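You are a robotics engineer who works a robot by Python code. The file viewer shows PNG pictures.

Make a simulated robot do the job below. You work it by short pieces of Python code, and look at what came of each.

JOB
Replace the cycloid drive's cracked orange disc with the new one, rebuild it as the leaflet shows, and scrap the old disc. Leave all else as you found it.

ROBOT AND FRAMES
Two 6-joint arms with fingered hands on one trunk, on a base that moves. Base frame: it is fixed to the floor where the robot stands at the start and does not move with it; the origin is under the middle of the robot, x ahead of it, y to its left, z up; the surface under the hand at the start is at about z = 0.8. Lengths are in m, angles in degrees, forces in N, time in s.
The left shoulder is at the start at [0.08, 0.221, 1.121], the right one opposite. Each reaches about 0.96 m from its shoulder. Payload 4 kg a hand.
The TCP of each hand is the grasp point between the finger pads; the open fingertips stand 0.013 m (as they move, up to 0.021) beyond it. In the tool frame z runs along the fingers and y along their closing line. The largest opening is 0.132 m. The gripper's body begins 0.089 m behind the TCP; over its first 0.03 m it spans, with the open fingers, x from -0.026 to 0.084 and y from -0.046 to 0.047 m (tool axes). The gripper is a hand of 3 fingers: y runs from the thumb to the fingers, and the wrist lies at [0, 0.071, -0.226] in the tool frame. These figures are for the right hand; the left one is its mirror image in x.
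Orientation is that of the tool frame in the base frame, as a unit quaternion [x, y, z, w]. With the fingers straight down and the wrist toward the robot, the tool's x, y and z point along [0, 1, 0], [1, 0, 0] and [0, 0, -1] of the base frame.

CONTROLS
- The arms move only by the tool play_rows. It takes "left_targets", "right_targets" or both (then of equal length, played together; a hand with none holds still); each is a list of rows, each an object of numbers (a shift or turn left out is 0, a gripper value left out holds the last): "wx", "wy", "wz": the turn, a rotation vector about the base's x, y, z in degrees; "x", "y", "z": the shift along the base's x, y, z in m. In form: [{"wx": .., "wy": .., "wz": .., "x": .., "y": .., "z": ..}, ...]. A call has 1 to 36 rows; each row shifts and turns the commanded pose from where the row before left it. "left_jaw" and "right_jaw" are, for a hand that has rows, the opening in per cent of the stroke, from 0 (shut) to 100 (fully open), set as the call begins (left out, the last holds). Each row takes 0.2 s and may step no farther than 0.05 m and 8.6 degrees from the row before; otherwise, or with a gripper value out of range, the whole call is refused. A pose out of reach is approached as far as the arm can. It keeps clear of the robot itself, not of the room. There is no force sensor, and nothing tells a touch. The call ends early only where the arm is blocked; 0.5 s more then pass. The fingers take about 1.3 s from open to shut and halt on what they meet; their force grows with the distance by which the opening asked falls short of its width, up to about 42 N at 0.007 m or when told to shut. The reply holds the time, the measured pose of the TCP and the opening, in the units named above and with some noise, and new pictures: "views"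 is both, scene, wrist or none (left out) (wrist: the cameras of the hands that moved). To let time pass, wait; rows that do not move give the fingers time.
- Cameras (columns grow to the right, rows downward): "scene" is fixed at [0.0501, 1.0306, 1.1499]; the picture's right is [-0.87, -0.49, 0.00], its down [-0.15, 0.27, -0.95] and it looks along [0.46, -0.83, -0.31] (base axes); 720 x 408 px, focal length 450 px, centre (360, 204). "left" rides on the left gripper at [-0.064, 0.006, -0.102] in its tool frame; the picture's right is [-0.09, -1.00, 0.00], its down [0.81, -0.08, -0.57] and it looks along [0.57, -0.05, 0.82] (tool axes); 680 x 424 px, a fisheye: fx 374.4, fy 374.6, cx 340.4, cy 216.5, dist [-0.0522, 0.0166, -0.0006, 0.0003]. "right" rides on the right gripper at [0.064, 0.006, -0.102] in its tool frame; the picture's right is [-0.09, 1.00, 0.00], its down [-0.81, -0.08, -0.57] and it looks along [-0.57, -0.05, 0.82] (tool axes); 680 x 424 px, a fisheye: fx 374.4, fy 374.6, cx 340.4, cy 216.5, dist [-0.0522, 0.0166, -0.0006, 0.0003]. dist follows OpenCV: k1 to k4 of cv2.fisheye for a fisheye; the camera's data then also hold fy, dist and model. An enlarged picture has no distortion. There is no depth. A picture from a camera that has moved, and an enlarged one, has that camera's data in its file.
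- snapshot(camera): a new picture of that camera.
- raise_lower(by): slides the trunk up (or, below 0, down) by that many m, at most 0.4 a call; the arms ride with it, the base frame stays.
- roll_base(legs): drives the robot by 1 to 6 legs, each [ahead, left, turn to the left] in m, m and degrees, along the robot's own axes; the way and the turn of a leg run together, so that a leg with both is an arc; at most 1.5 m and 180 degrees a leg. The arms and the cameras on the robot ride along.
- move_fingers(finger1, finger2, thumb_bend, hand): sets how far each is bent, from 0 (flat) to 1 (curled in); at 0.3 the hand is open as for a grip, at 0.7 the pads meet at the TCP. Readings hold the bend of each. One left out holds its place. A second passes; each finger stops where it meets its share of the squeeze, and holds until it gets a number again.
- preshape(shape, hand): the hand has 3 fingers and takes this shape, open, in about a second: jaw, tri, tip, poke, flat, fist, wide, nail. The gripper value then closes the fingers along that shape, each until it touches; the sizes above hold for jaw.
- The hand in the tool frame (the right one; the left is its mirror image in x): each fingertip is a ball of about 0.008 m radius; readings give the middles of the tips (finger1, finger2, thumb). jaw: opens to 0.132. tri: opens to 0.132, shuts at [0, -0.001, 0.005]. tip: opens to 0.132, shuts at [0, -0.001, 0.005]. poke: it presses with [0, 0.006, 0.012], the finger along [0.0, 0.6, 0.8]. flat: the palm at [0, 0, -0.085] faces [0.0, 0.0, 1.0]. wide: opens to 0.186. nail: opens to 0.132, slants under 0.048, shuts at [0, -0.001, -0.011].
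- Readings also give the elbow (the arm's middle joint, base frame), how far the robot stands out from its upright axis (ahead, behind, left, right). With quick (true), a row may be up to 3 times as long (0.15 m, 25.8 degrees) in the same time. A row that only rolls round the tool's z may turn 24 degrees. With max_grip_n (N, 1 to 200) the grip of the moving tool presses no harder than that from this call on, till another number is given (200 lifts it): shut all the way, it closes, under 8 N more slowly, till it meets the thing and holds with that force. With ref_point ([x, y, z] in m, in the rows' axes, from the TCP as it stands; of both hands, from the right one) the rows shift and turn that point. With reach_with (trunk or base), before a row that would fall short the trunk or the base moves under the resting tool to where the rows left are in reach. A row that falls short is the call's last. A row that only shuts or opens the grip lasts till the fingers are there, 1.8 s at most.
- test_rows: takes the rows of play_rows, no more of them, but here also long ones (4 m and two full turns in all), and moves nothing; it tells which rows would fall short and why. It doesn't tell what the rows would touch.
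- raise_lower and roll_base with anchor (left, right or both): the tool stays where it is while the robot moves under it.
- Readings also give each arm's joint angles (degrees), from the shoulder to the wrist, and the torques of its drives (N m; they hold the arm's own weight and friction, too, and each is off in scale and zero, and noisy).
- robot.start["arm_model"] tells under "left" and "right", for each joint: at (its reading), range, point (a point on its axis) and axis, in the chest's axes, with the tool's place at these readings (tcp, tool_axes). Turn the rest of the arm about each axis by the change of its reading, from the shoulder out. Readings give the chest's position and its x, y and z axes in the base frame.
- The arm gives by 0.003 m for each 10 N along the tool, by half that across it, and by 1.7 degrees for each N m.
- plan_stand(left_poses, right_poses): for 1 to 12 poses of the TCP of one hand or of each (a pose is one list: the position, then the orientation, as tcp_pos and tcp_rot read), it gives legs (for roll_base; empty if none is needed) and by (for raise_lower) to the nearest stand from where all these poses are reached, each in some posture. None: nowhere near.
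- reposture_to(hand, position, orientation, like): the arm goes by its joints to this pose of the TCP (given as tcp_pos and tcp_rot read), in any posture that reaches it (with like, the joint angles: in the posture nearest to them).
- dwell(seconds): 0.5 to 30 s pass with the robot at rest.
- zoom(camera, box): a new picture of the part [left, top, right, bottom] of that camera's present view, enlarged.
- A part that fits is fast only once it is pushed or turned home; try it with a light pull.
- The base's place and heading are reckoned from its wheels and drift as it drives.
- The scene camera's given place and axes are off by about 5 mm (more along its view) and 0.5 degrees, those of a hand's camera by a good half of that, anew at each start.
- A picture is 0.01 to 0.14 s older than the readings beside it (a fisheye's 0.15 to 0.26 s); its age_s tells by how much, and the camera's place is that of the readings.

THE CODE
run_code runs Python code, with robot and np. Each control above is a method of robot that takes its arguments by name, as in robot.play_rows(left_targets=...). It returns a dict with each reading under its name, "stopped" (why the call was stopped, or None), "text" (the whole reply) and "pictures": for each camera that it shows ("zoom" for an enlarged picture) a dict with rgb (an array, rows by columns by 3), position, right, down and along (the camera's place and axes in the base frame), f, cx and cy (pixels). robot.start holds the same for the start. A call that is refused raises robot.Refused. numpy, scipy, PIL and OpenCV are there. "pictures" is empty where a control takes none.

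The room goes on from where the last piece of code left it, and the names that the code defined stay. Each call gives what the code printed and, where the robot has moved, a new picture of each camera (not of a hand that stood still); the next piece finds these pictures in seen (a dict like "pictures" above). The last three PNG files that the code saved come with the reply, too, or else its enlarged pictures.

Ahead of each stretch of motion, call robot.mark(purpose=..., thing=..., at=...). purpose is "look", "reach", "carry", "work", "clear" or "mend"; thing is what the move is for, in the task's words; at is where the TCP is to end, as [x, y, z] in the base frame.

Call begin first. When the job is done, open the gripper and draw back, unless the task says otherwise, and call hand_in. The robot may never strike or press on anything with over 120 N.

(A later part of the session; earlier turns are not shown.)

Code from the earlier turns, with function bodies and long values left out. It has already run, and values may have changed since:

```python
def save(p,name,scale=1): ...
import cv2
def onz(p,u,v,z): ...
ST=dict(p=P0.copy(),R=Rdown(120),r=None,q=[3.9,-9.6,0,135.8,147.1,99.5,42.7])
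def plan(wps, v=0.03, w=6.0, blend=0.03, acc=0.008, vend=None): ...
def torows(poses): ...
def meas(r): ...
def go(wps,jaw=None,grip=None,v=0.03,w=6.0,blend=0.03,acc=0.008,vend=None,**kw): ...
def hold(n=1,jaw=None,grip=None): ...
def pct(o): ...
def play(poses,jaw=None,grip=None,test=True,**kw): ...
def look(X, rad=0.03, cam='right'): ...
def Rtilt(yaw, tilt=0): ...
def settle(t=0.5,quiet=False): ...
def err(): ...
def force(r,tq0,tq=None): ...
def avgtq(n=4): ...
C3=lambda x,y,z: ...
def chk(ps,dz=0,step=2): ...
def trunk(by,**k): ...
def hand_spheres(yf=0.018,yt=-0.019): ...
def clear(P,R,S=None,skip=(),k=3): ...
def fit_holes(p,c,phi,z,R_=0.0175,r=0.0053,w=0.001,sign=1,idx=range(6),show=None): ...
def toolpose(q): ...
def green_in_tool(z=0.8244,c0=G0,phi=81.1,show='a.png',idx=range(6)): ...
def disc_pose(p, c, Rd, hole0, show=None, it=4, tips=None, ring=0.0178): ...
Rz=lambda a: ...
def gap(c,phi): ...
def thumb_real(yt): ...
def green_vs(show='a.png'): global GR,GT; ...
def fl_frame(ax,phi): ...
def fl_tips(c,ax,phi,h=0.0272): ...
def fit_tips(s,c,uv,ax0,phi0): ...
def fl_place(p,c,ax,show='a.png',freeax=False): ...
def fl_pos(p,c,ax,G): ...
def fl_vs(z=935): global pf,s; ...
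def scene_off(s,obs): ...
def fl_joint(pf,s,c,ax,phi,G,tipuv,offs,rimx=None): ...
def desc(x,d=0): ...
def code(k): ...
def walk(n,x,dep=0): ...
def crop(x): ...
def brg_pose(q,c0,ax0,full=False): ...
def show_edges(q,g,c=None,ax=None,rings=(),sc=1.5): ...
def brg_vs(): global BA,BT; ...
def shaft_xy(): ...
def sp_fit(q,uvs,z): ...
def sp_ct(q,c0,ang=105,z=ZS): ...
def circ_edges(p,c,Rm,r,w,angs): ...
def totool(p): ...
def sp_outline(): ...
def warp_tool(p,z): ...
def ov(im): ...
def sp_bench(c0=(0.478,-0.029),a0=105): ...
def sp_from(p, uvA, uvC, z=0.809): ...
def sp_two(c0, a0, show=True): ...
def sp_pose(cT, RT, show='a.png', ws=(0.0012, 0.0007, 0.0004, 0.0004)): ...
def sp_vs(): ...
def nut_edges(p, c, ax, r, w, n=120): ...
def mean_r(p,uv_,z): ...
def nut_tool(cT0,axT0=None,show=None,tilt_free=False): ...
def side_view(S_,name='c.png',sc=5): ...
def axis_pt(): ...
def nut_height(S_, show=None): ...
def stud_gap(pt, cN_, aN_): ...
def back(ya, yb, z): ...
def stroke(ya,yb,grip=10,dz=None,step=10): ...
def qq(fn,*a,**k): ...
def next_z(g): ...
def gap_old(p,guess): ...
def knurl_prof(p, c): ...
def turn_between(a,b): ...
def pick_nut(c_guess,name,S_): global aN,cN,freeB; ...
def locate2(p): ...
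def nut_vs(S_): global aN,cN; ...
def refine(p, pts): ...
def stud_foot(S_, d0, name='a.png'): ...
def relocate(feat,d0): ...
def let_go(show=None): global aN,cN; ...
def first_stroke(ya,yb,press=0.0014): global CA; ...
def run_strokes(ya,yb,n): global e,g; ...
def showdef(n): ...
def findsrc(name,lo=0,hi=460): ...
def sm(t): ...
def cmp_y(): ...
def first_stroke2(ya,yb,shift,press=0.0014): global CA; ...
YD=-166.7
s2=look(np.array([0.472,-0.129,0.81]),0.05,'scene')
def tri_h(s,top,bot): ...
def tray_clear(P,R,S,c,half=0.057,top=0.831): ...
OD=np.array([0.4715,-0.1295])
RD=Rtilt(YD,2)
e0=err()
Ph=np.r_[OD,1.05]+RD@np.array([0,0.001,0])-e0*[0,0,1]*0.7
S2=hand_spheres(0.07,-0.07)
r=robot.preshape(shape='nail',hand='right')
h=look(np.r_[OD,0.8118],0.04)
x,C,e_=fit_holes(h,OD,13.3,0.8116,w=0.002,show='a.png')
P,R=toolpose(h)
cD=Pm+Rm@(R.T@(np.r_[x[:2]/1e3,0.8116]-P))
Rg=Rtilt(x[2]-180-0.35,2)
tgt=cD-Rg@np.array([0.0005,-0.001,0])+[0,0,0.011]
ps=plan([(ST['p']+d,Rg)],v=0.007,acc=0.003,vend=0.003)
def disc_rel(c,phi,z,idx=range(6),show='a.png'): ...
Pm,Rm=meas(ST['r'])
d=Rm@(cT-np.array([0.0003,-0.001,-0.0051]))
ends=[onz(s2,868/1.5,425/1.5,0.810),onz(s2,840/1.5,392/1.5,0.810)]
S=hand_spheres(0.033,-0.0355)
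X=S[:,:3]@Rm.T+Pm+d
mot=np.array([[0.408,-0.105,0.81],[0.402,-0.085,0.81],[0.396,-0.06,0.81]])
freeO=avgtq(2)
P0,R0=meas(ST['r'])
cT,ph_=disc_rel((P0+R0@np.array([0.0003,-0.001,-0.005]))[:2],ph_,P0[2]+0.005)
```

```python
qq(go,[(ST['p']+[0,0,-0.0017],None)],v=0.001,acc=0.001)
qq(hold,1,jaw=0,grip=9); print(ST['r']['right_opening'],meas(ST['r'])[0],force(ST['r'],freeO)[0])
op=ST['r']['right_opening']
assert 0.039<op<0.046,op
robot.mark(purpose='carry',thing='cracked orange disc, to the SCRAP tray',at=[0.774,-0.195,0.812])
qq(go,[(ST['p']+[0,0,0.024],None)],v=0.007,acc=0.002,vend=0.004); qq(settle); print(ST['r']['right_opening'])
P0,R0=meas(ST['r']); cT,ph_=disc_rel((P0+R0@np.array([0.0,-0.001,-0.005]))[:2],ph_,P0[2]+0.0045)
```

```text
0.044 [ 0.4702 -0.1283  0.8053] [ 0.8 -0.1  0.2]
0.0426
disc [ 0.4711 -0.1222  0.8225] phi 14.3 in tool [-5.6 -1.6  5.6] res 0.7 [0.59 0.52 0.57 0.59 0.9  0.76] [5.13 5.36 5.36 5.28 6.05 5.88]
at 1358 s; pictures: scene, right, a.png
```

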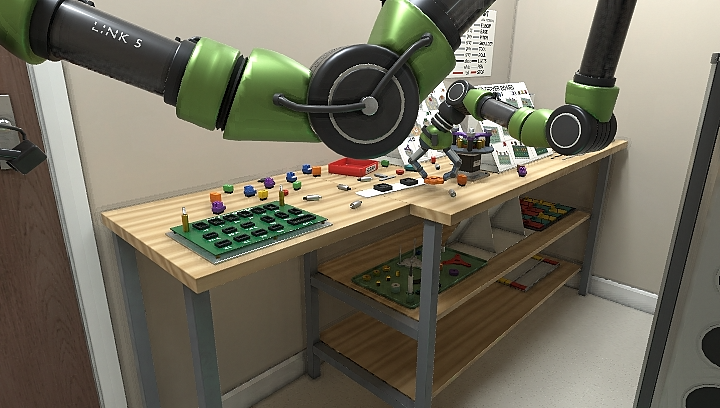

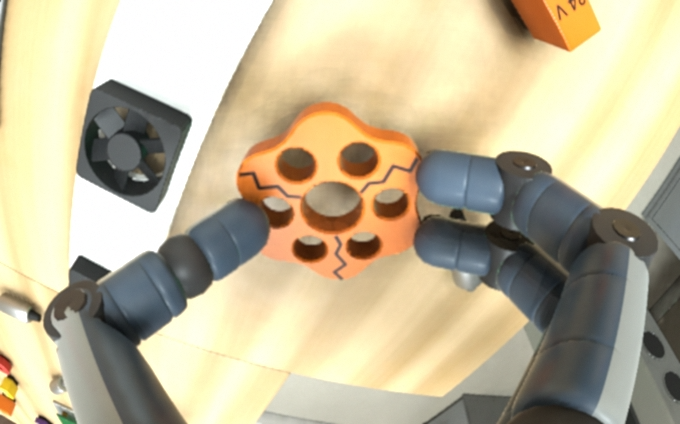

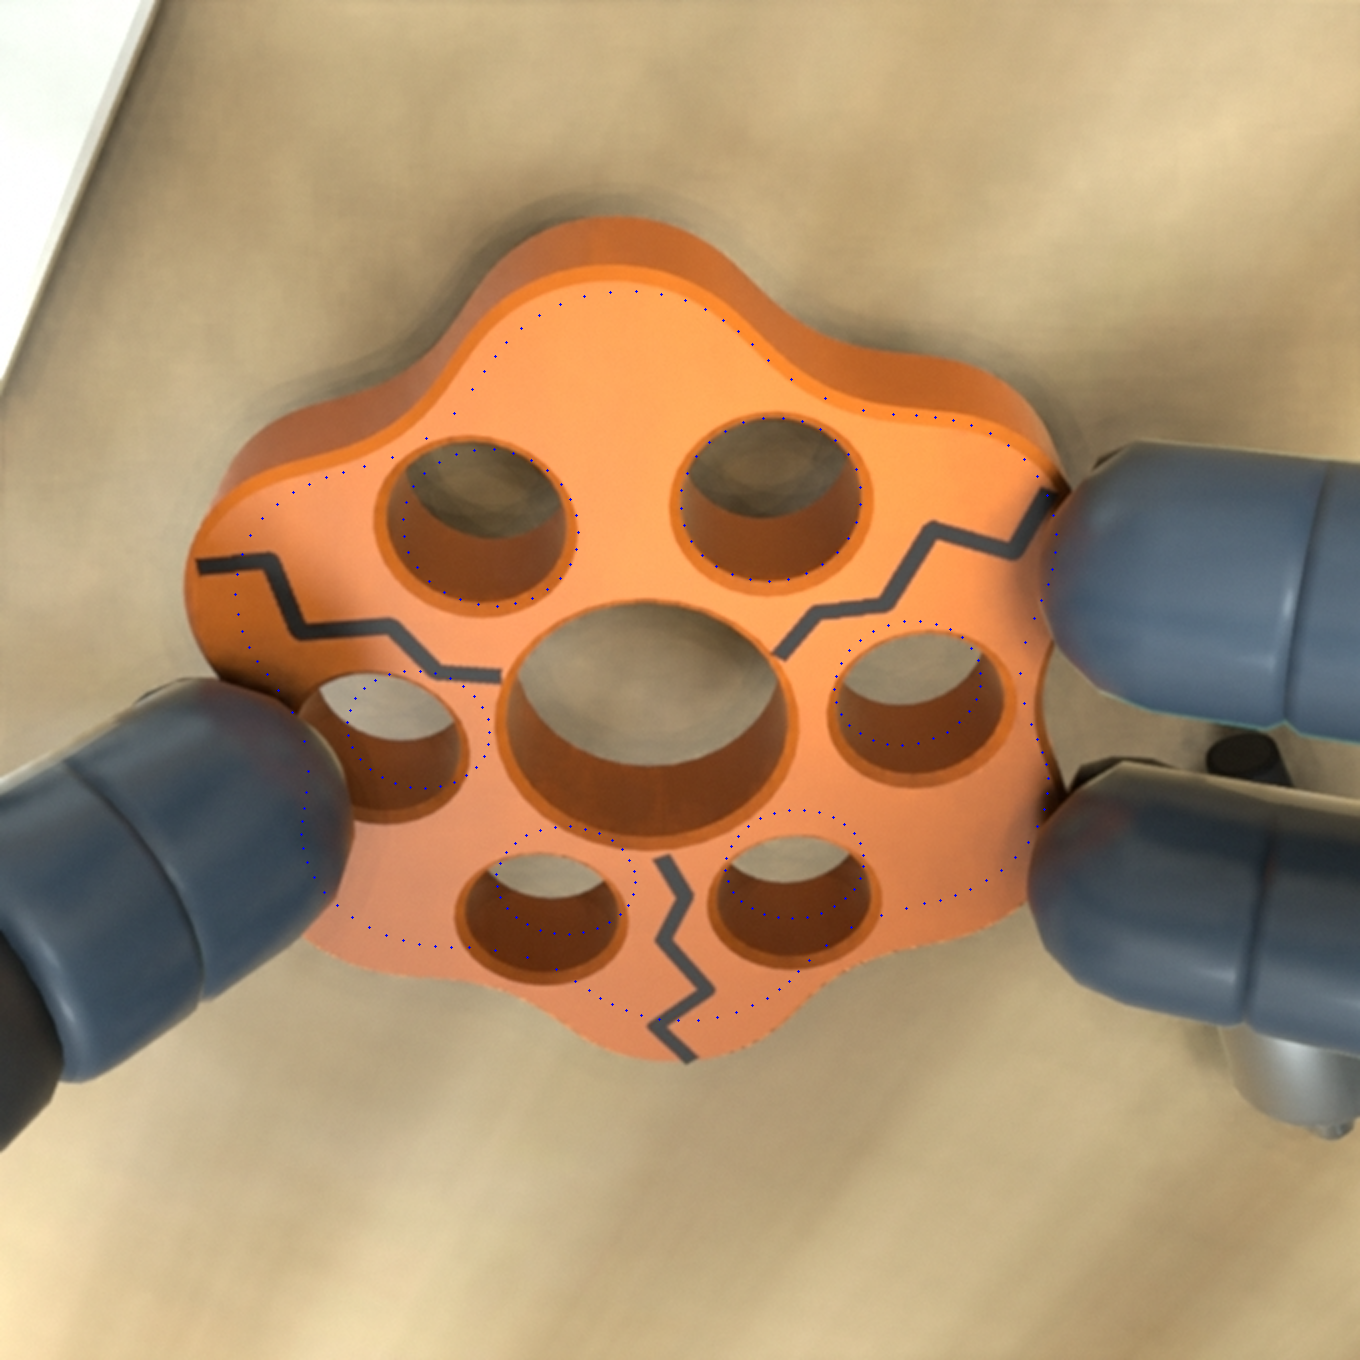

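```python
e0=err(); RT=Rtilt(-180,2)
Pt=np.array([0.772,-0.194,0.955])-e0
P0=ST['p'].copy()
ps=plan([(P0+[0.04,-0.006,0.075],None),(Pt,RT)],v=0.024,w=4,acc=0.004,blend=0.05)
print(len(ps),chk(ps)); t=robot.test_rows(right_targets=torows(ps)); print(t['text'])
qq(play,ps); qq(settle); print(meas(ST['r'])[0],ST['r']['right_opening'],ST['r']['right_elbow'],ST['r']['chest position'])
h=look(np.array([0.774,-0.195,0.82]),0.11); save(h,'a.png',1.5)
```

```text
21 [(101, -74, 0.0), (102, -75, 0.0), (104, -79, 0.0), (102, -81, 0.0), (95, -80, 0.0), (87, -77, 0.0), (77, -73, 0.0), (65, -68, 0.0), (51, -63, 0.0), (40, -57, 0.0), (34, -55, 0.0), (34, -55, 0.0)]
every row is in reach
right fingertips at the last pose, as now bent (base frame): [[0.743, -0.206, 0.967], [0.743, -0.182, 0.968], [0.803, -0.194, 0.967]]
[ 0.772  -0.1943  0.9551] 0.0426 [0.3818, -0.0736, 1.2048] [0.005, 0.266, 1.3934]
at 1364 s; pictures: scene, right, a.png
```

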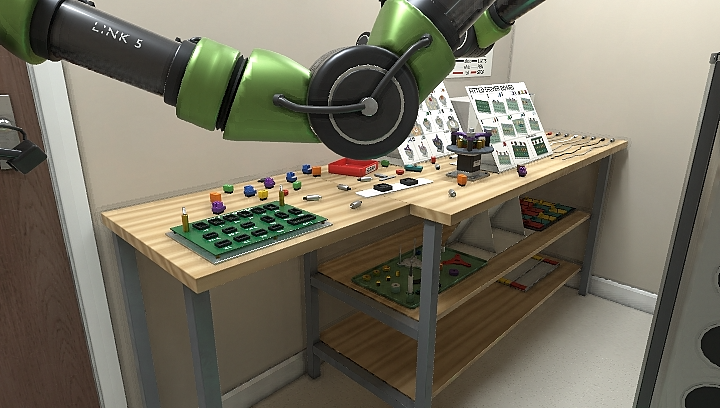

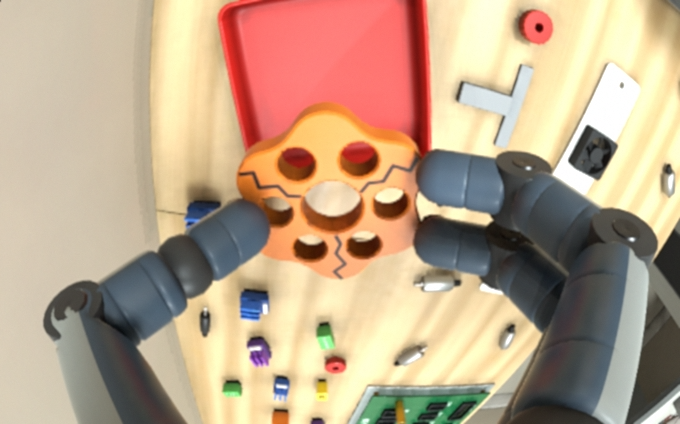

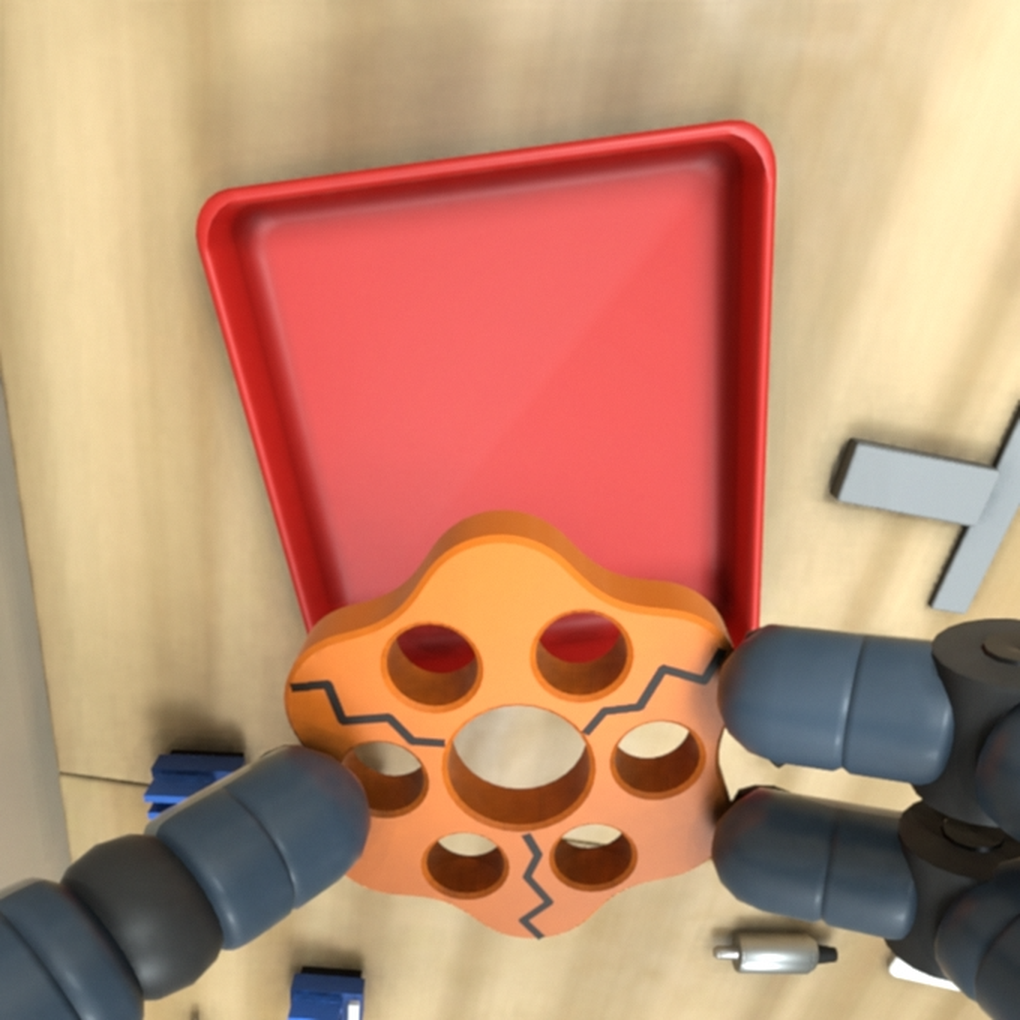

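```python
P,R=toolpose(h); print(P)
for nm,pts in (('far outer',[(202,260),(300,620)]),('far inner',[(214,260),(309,610)]),('near inner',[(762,190),(751,600)]),('near outer',[(774,190),(761,600)]),('right inner',[(240,201),(720,135)])):
    print(nm,[(onz(h,u/1.5,v/1.5,0.8305)-[P[0],P[1],0]).round(4)[:2] for u,v in pts])
print('floor',[(onz(h,u/1.5,v/1.5,0.805)-[P[0],P[1],0]).round(4)[:2] for u,v in ((258,240),(336,590),(724,200),(720,570),(430,640),(580,630))])
S=hand_spheres(0.0315,-0.0335)
for dx in (-0.002,0,0.002):
    print(dx,[tray_clear(np.array([dx,0,z_]),RT,S,np.zeros(3),half=0.056) for z_ in (0.809,0.813,0.816,0.819,0.822)])
```

```text
[ 0.7736 -0.1932  0.9547]
far outer [array([ 0.0649, -0.0531]), array([0.0631, 0.0315])]
far inner [array([ 0.0623, -0.0529]), array([0.06  , 0.0289])]
near inner [array([-0.0563, -0.0563]), array([-0.0598,  0.0367])]
near outer [array([-0.0589, -0.0561]), array([-0.0625,  0.0369])]
right inner [array([ 0.0538, -0.0629]), array([-0.047 , -0.0664])]
floor [array([ 0.0581, -0.0549]), array([0.0578, 0.0338]), array([-0.0535, -0.0542]), array([-0.0564,  0.0376]), array([0.0324, 0.0524]), array([-0.014 ,  0.0532])]
-0.002 [-6.5, -3.1, -0.3, 2.6, 5.6]
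0 [-4.9, -2.2, 0.4, 3.2, 6.0]
0.002 [-4.0, -1.0, 1.3, 3.6, 5.8]
at 1364 s; pictures: none, as the robot has not moved
```

```python
trunk(-0.132); qq(settle); print(meas(ST['r'])[0],ST['r']['right_opening'],ST['r']['right_elbow'],ST['r']['left_tcp_pos'])
s=look(np.array([0.774,-0.195,0.825]),0.08,'scene'); save(s,'b.png',1.3)
h=look(np.array([0.774,-0.195,0.825]),0.09); save(h,'a.png',1.5)
```

```text
t 1366.5 stop None pos [ 0.7728 -0.1933  0.8235] err mm [1.6 0.5 7.6] rot err [-0.15 -0.22  0.65] open 0.0426 bend [0.6, 0.61, 0.48] 
   q [20.5, 54.9, 0.0, 37.7, 15.9, -57.3, 154.0] tq [-0.13, 22.85, 1.55, 8.02, 0.25, 0.73, 0.02] chz 1.2606 
   tips [[0.0114, 0.0299, -0.0092], [-0.012, 0.0304, -0.0111], [0.0001, -0.0305, -0.0124]]
[ 0.773  -0.1933  0.8233] 0.0426 [0.3839, -0.0713, 1.0758] [0.5365, 0.9494, 0.8576]
at 1367 s; pictures: scene, right, left, b.png, a.png
```

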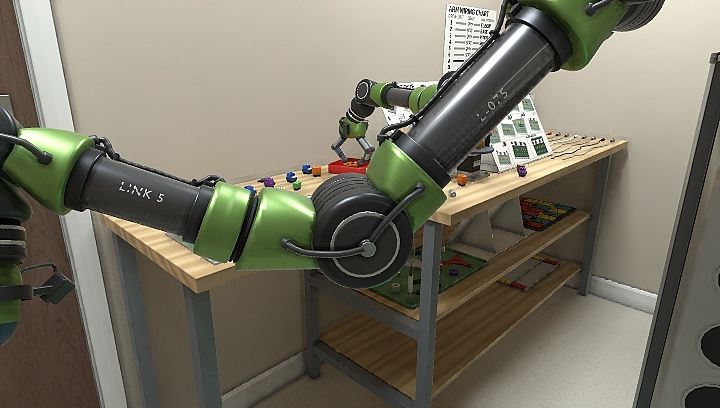

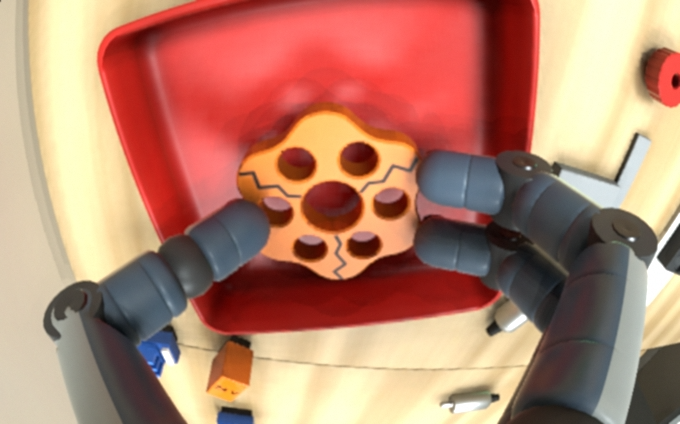

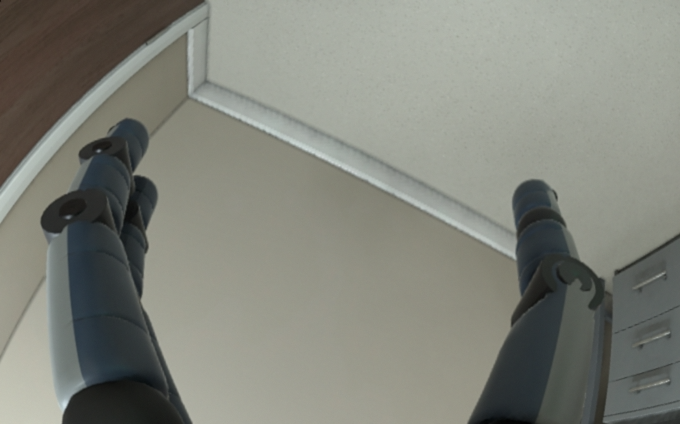

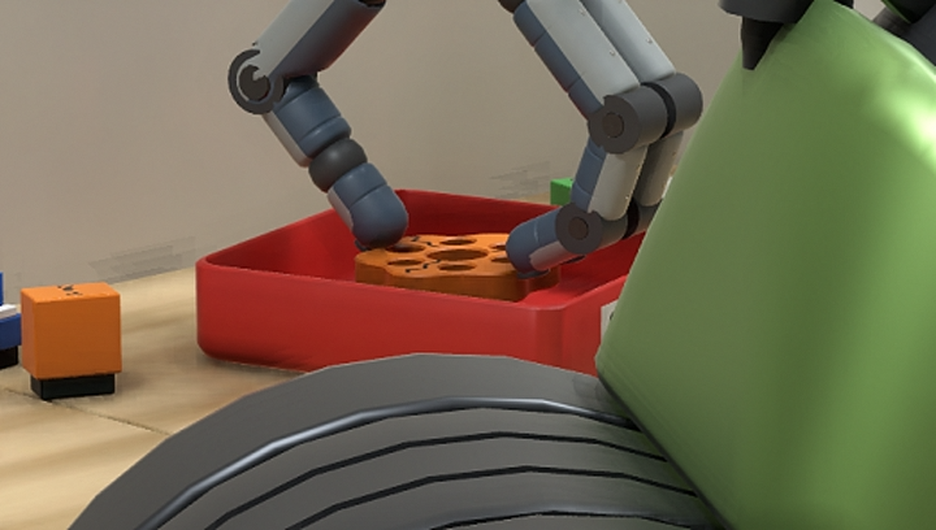

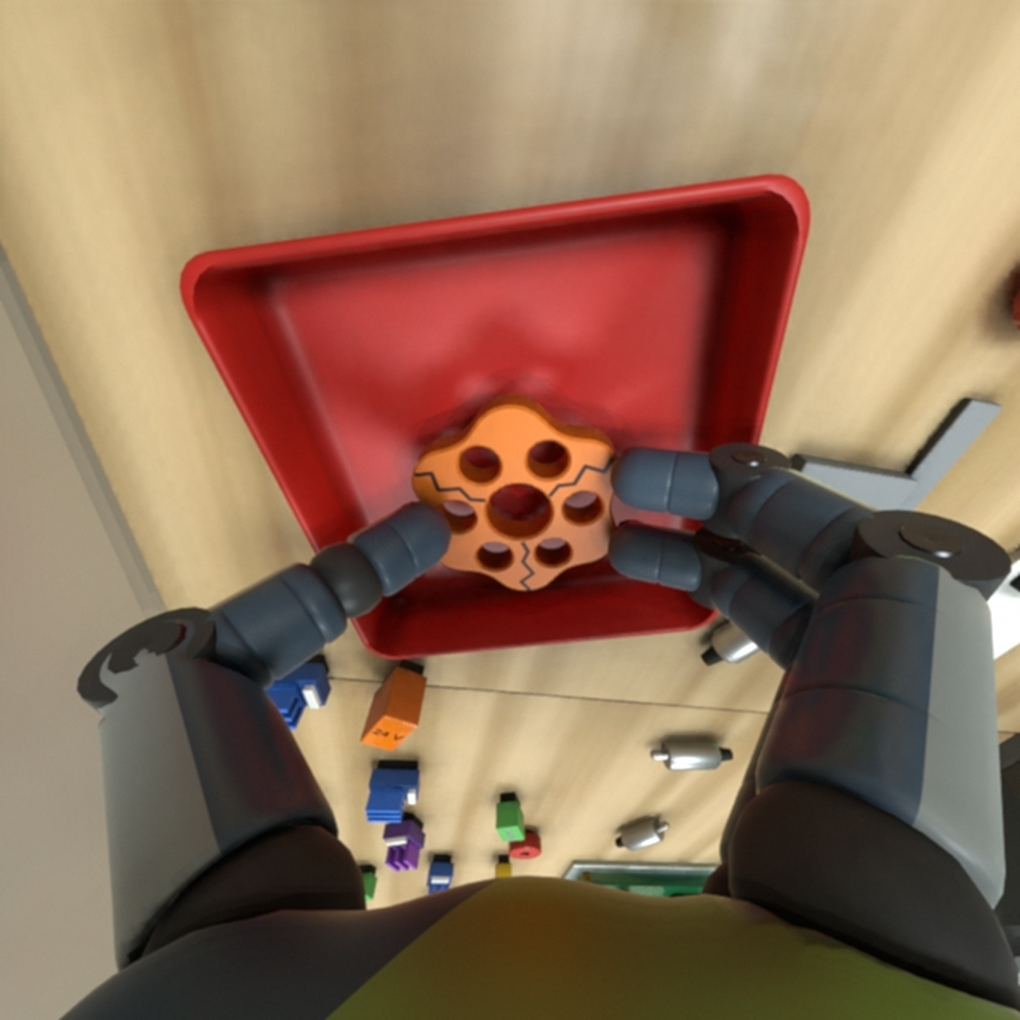

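```python
freeT=avgtq(2)
qq(go,[(ST['p']+[0.003,0,-0.0098],None)],v=0.003,acc=0.002,vend=0.0012); print(meas(ST['r'])[0],force(ST['r'],freeT)[0])
robot.mark(purpose='clear',thing='cracked orange disc in the SCRAP tray',at=[0.776,-0.193,0.95])
qq(hold,2,jaw=pct(0.049),grip=9); print(ST['r']['right_opening'],force(ST['r'],freeT)[0])
s=look(np.array([0.774,-0.195,0.825]),0.08,'scene'); save(s,'b.png',1.3)
h=look(np.array([0.774,-0.195,0.815]),0.06); save(h,'a.png',1.5)
```

```text
[ 0.7759 -0.1947  0.8127] [ 0.3 -0.5 -0.9]
0.049 [-0.2  0.1  0.1]
at 1371 s; pictures: scene, right, b.png, a.png
```

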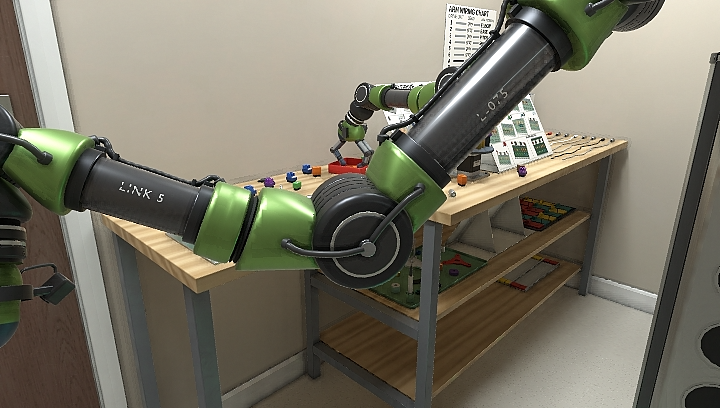

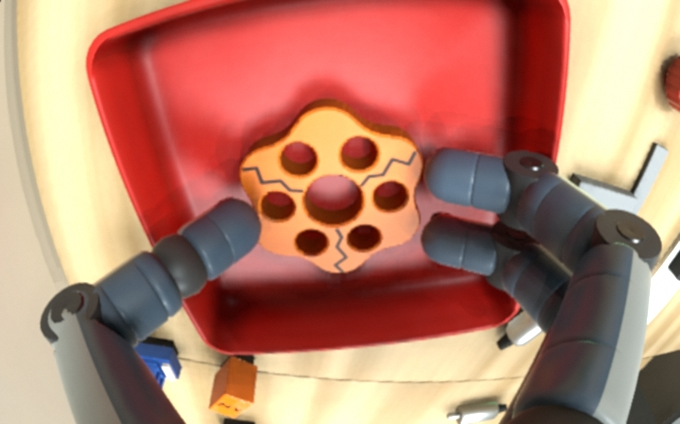

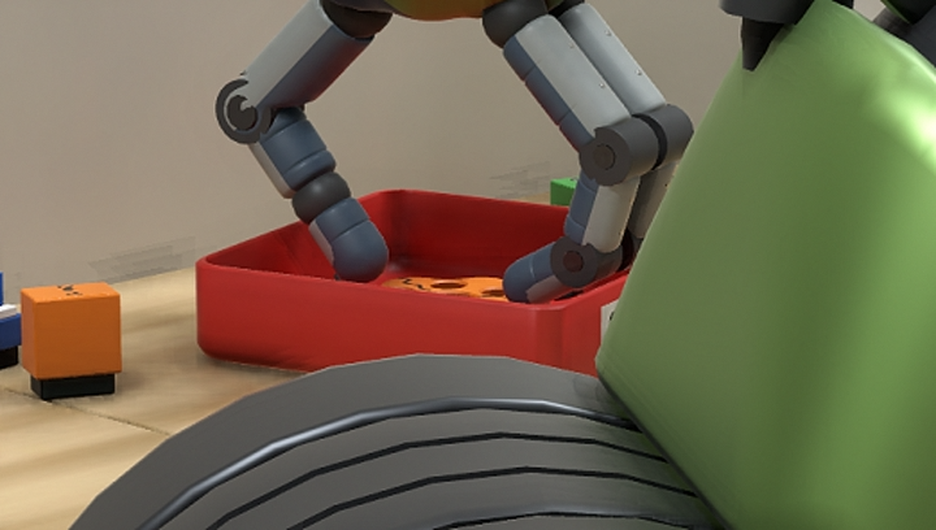

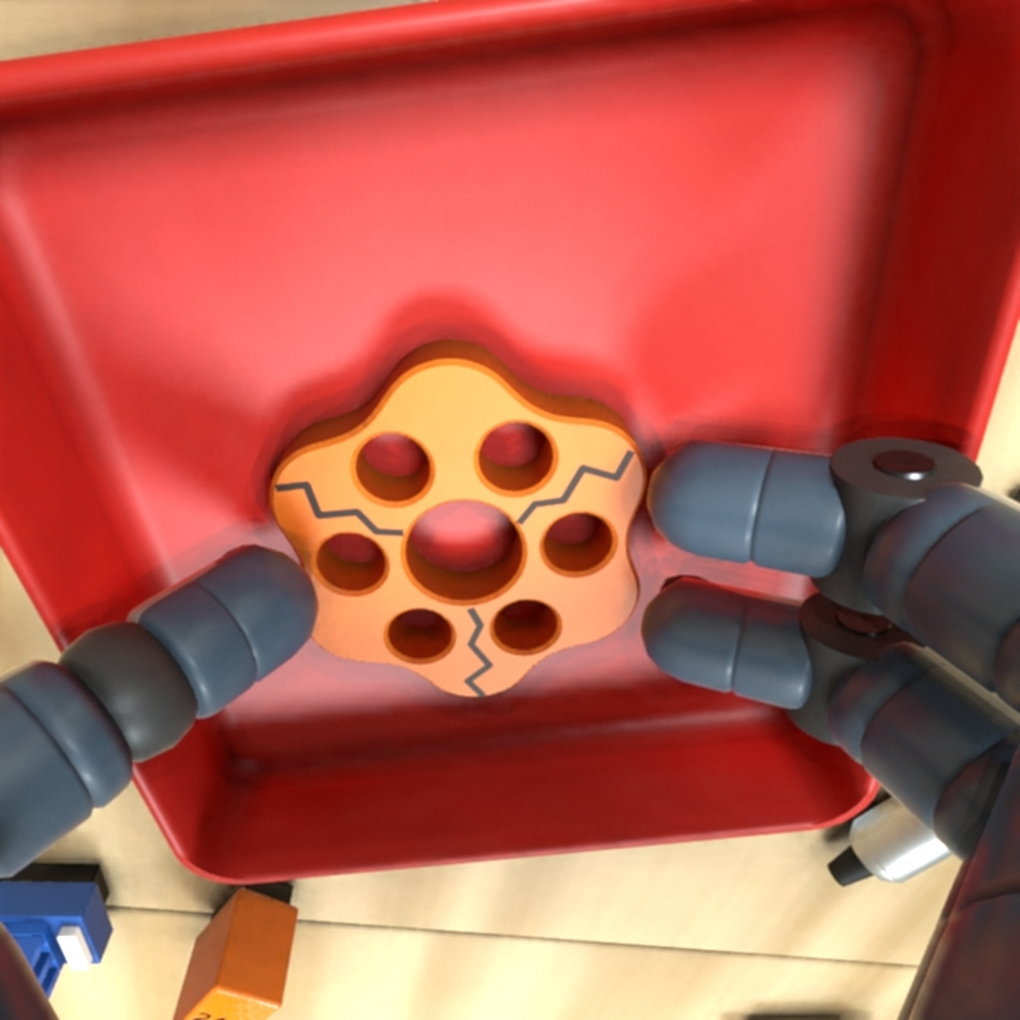

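```python
robot.mark(purpose='clear',thing='cracked orange disc in the SCRAP tray',at=[0.55,-0.16,1.08])
trunk(0.27)
h=look(np.array([0.774,-0.195,0.815]),0.1); save(h,'a.png',1.2)
ps=plan([(ST['p']+[-0.22,0.03,0.0],None)],v=0.035,acc=0.008); print(chk(ps))
qq(play,ps,jaw=100); qq(settle); print(meas(ST['r'])[0],ST['r']['right_opening'],ST['r']['left_opening'])
s=look(C3(0,0,905),0.055,'scene'); save(s,'b.png',1.6)
z=robot.zoom(camera='scene',box=[160,120,560,260]); save(z['pictures']['zoom'],'c.png',2)
```

```text
t 1374.2 stop None pos [ 0.7748 -0.1931  1.0827] err mm [0.6 0.7 6.6] rot err [-0.07 -0.14  0.65] open 0.0487 bend [0.59, 0.59, 0.48] 
   q [20.4, 56.4, 0.0, 32.7, 16.4, -54.0, 152.9] tq [-0.28, 21.77, 1.68, 8.44, 0.16, 0.55, 0.12] chz 1.5309 
   tips [[0.0127, 0.0313, -0.0103], [-0.0118, 0.0317, -0.0095], [0.0005, -0.0329, -0.0108]]
[(34, -54, 0.0), (52, -62, 0.0), (72, -71, 0.0), (88, -77, 0.0), (97, -81, 0.0), (101, -82, 0.0), (101, -82, 0.0)]
[ 0.556  -0.1637  1.0835] 0.132 0.132
at 1378 s; pictures: scene, right, left, a.png, b.png, c.png
```

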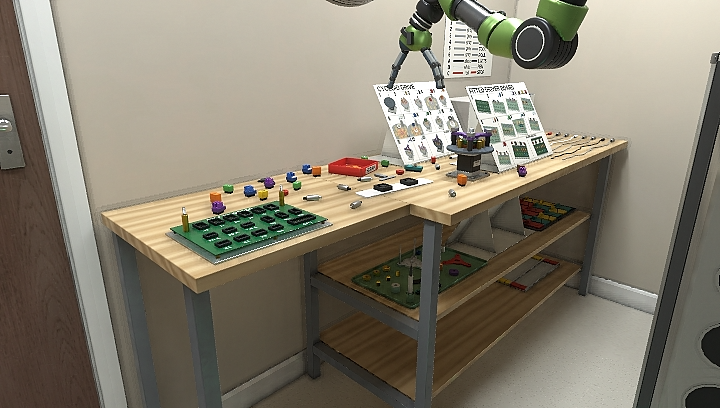

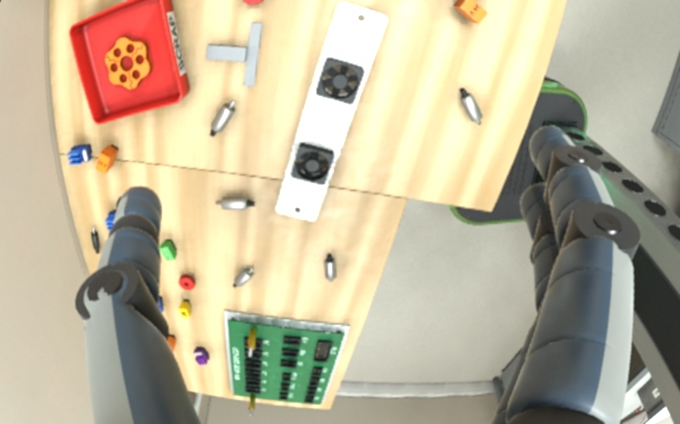

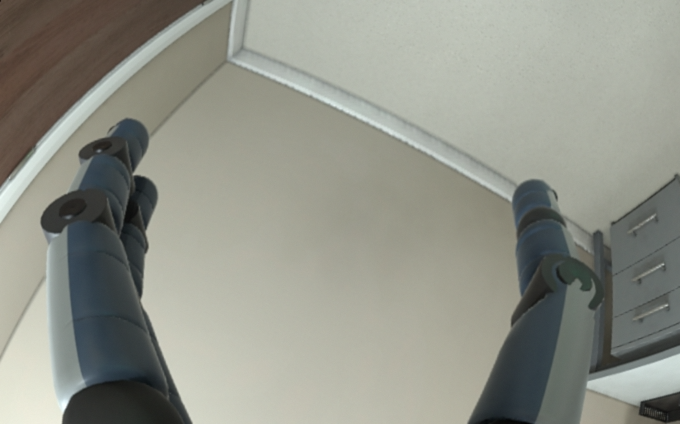

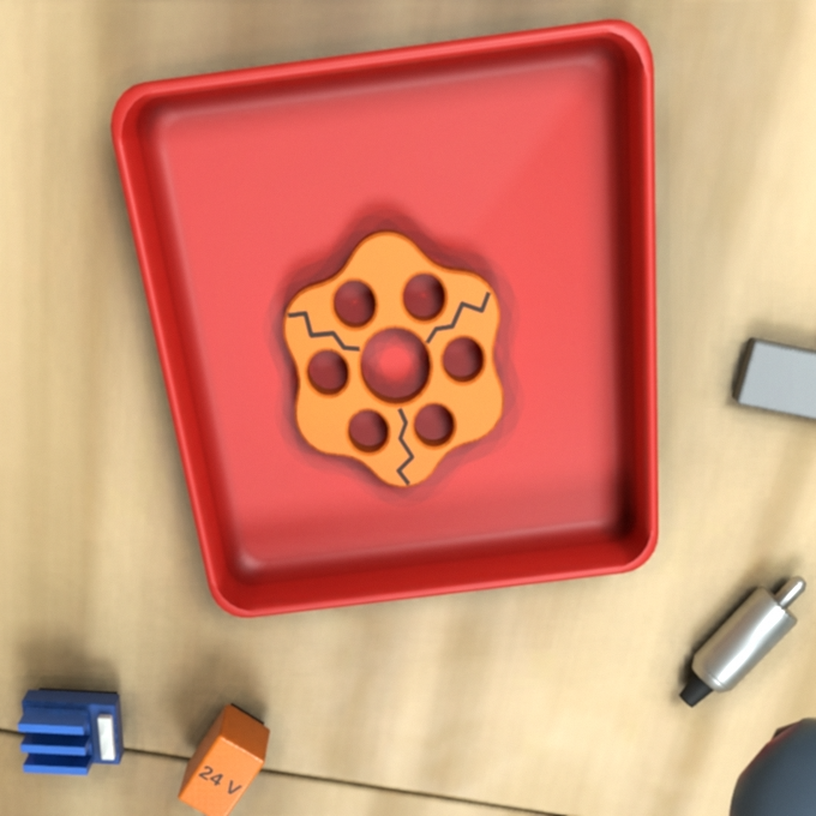

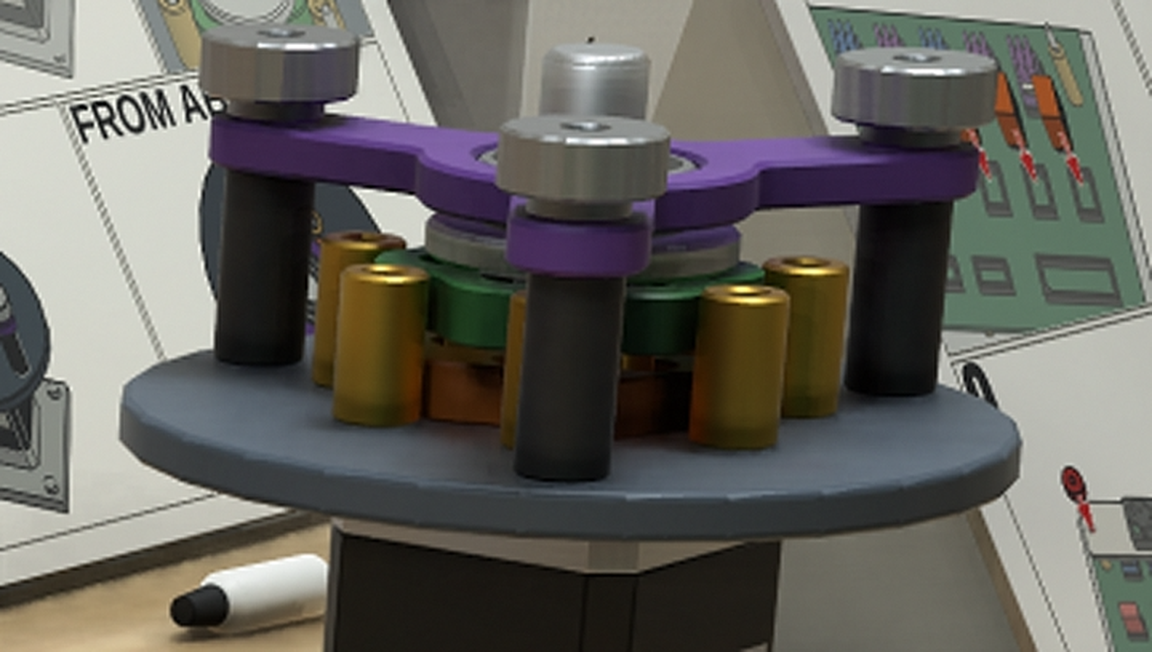

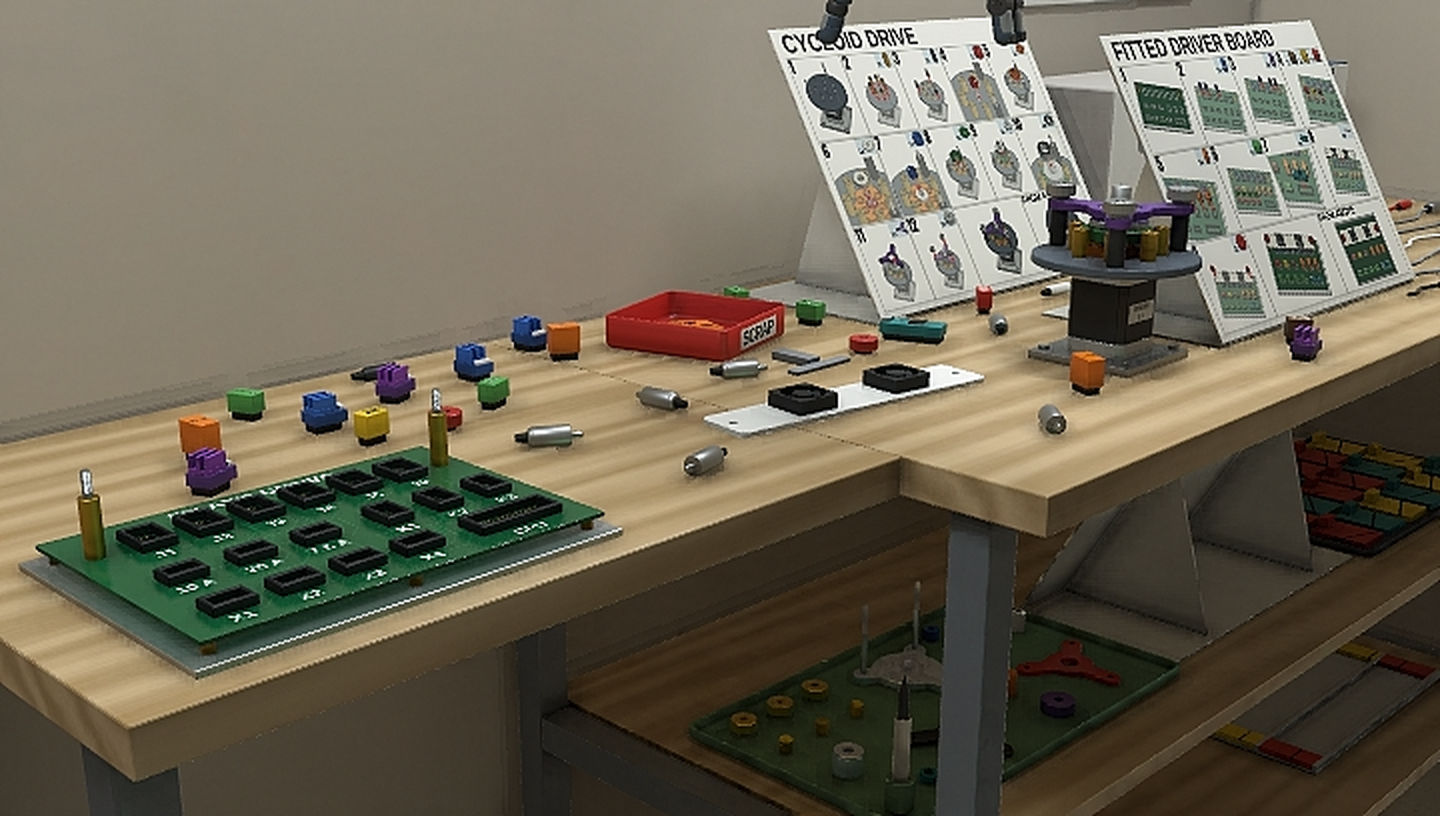

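```python
from PIL import Image
a=robot.start['pictures']['scene']['rgb']; b=np.mean([robot.snapshot(camera='scene')['pictures']['scene']['rgb'].astype(float) for _ in range(3)],0)
a=a.astype(float); gn=np.median(a[230:400,450:640].reshape(-1,3),0)/np.median(b[230:400,450:640].reshape(-1,3),0); b=np.clip(b*gn,0,255)
d=cv2.GaussianBlur(np.abs(a-b).max(2),(3,3),0)
box=(slice(70,280),slice(150,640))
st=np.vstack([a[box],b[box],np.repeat(np.clip(d[box]*4,0,255)[...,None],3,2)]).astype(np.uint8)
save(np.ascontiguousarray(cv2.resize(st,None,fx=2.6,fy=2.6,interpolation=cv2.INTER_CUBIC)),'a.png')
```

```text
at 1378 s; pictures: a.png
```

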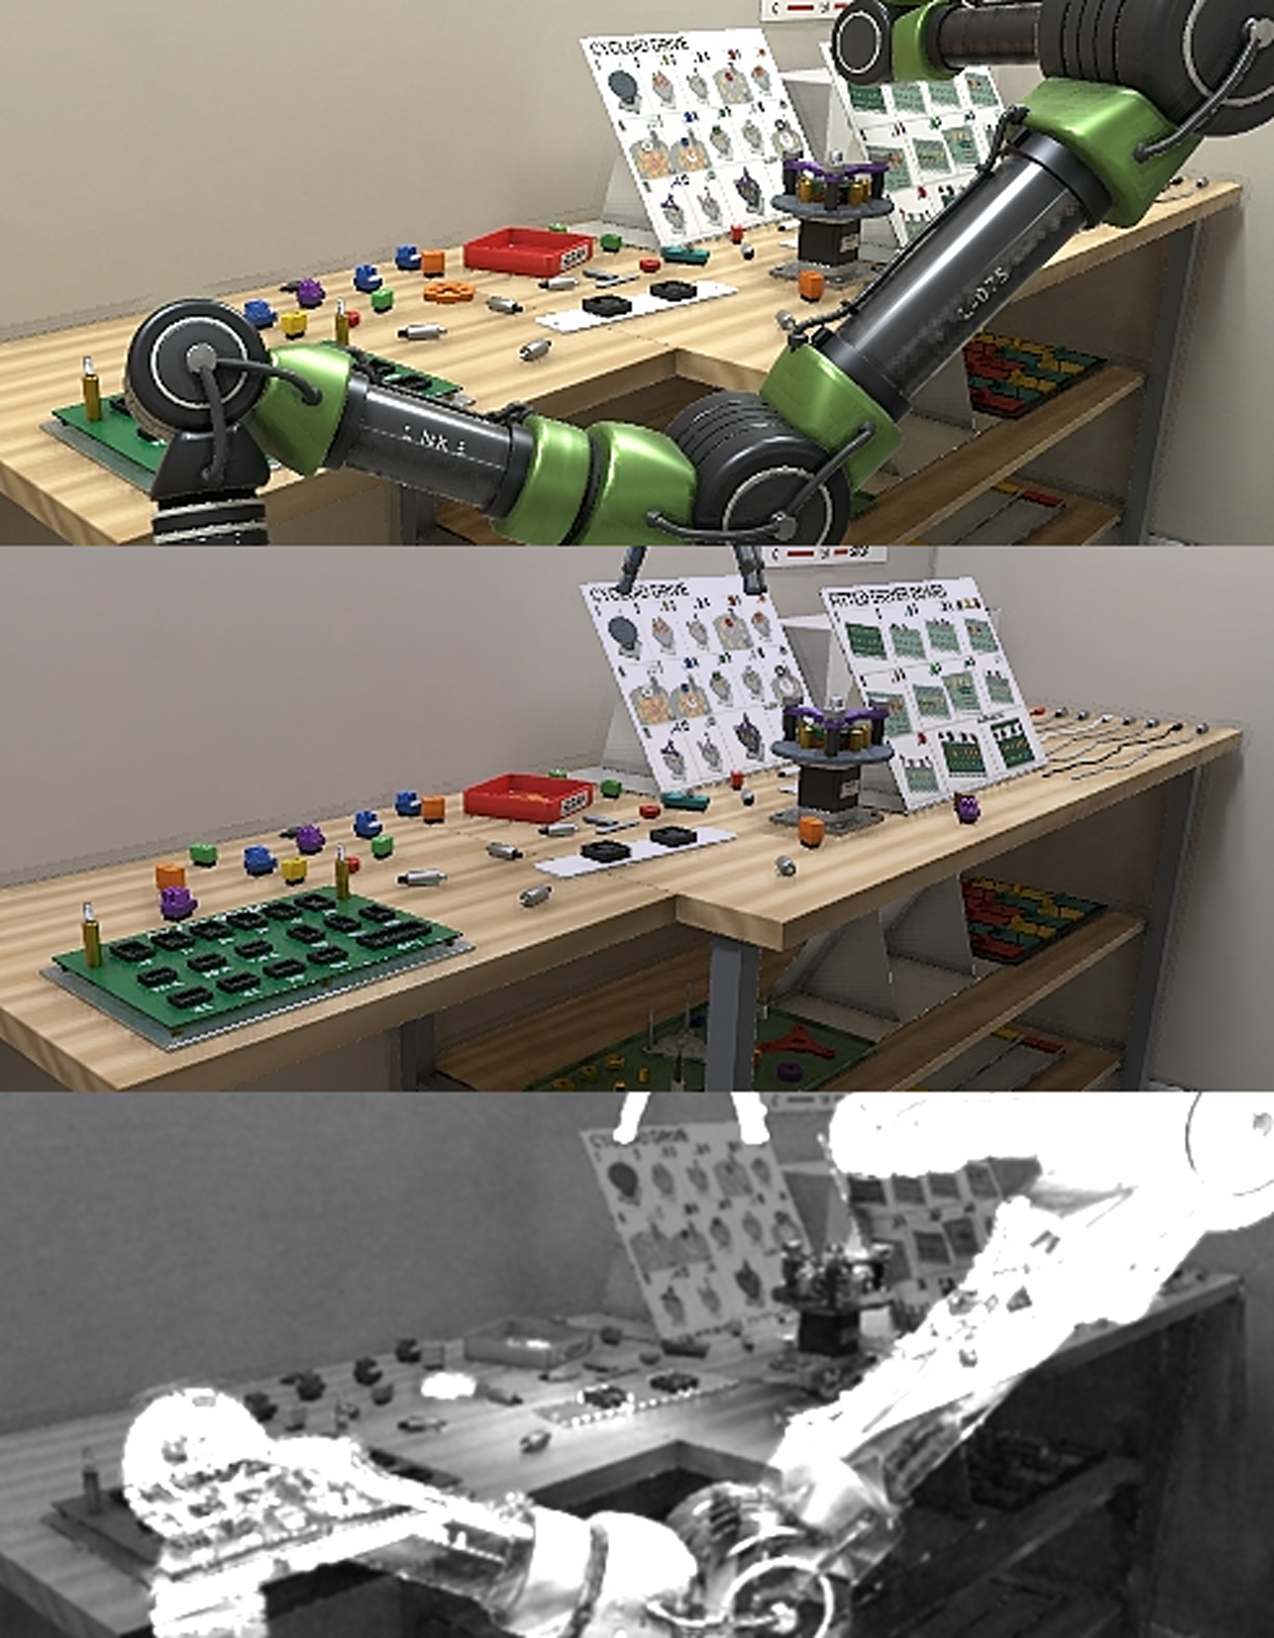

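Request:
hand_in()

```text
Handed in.
```

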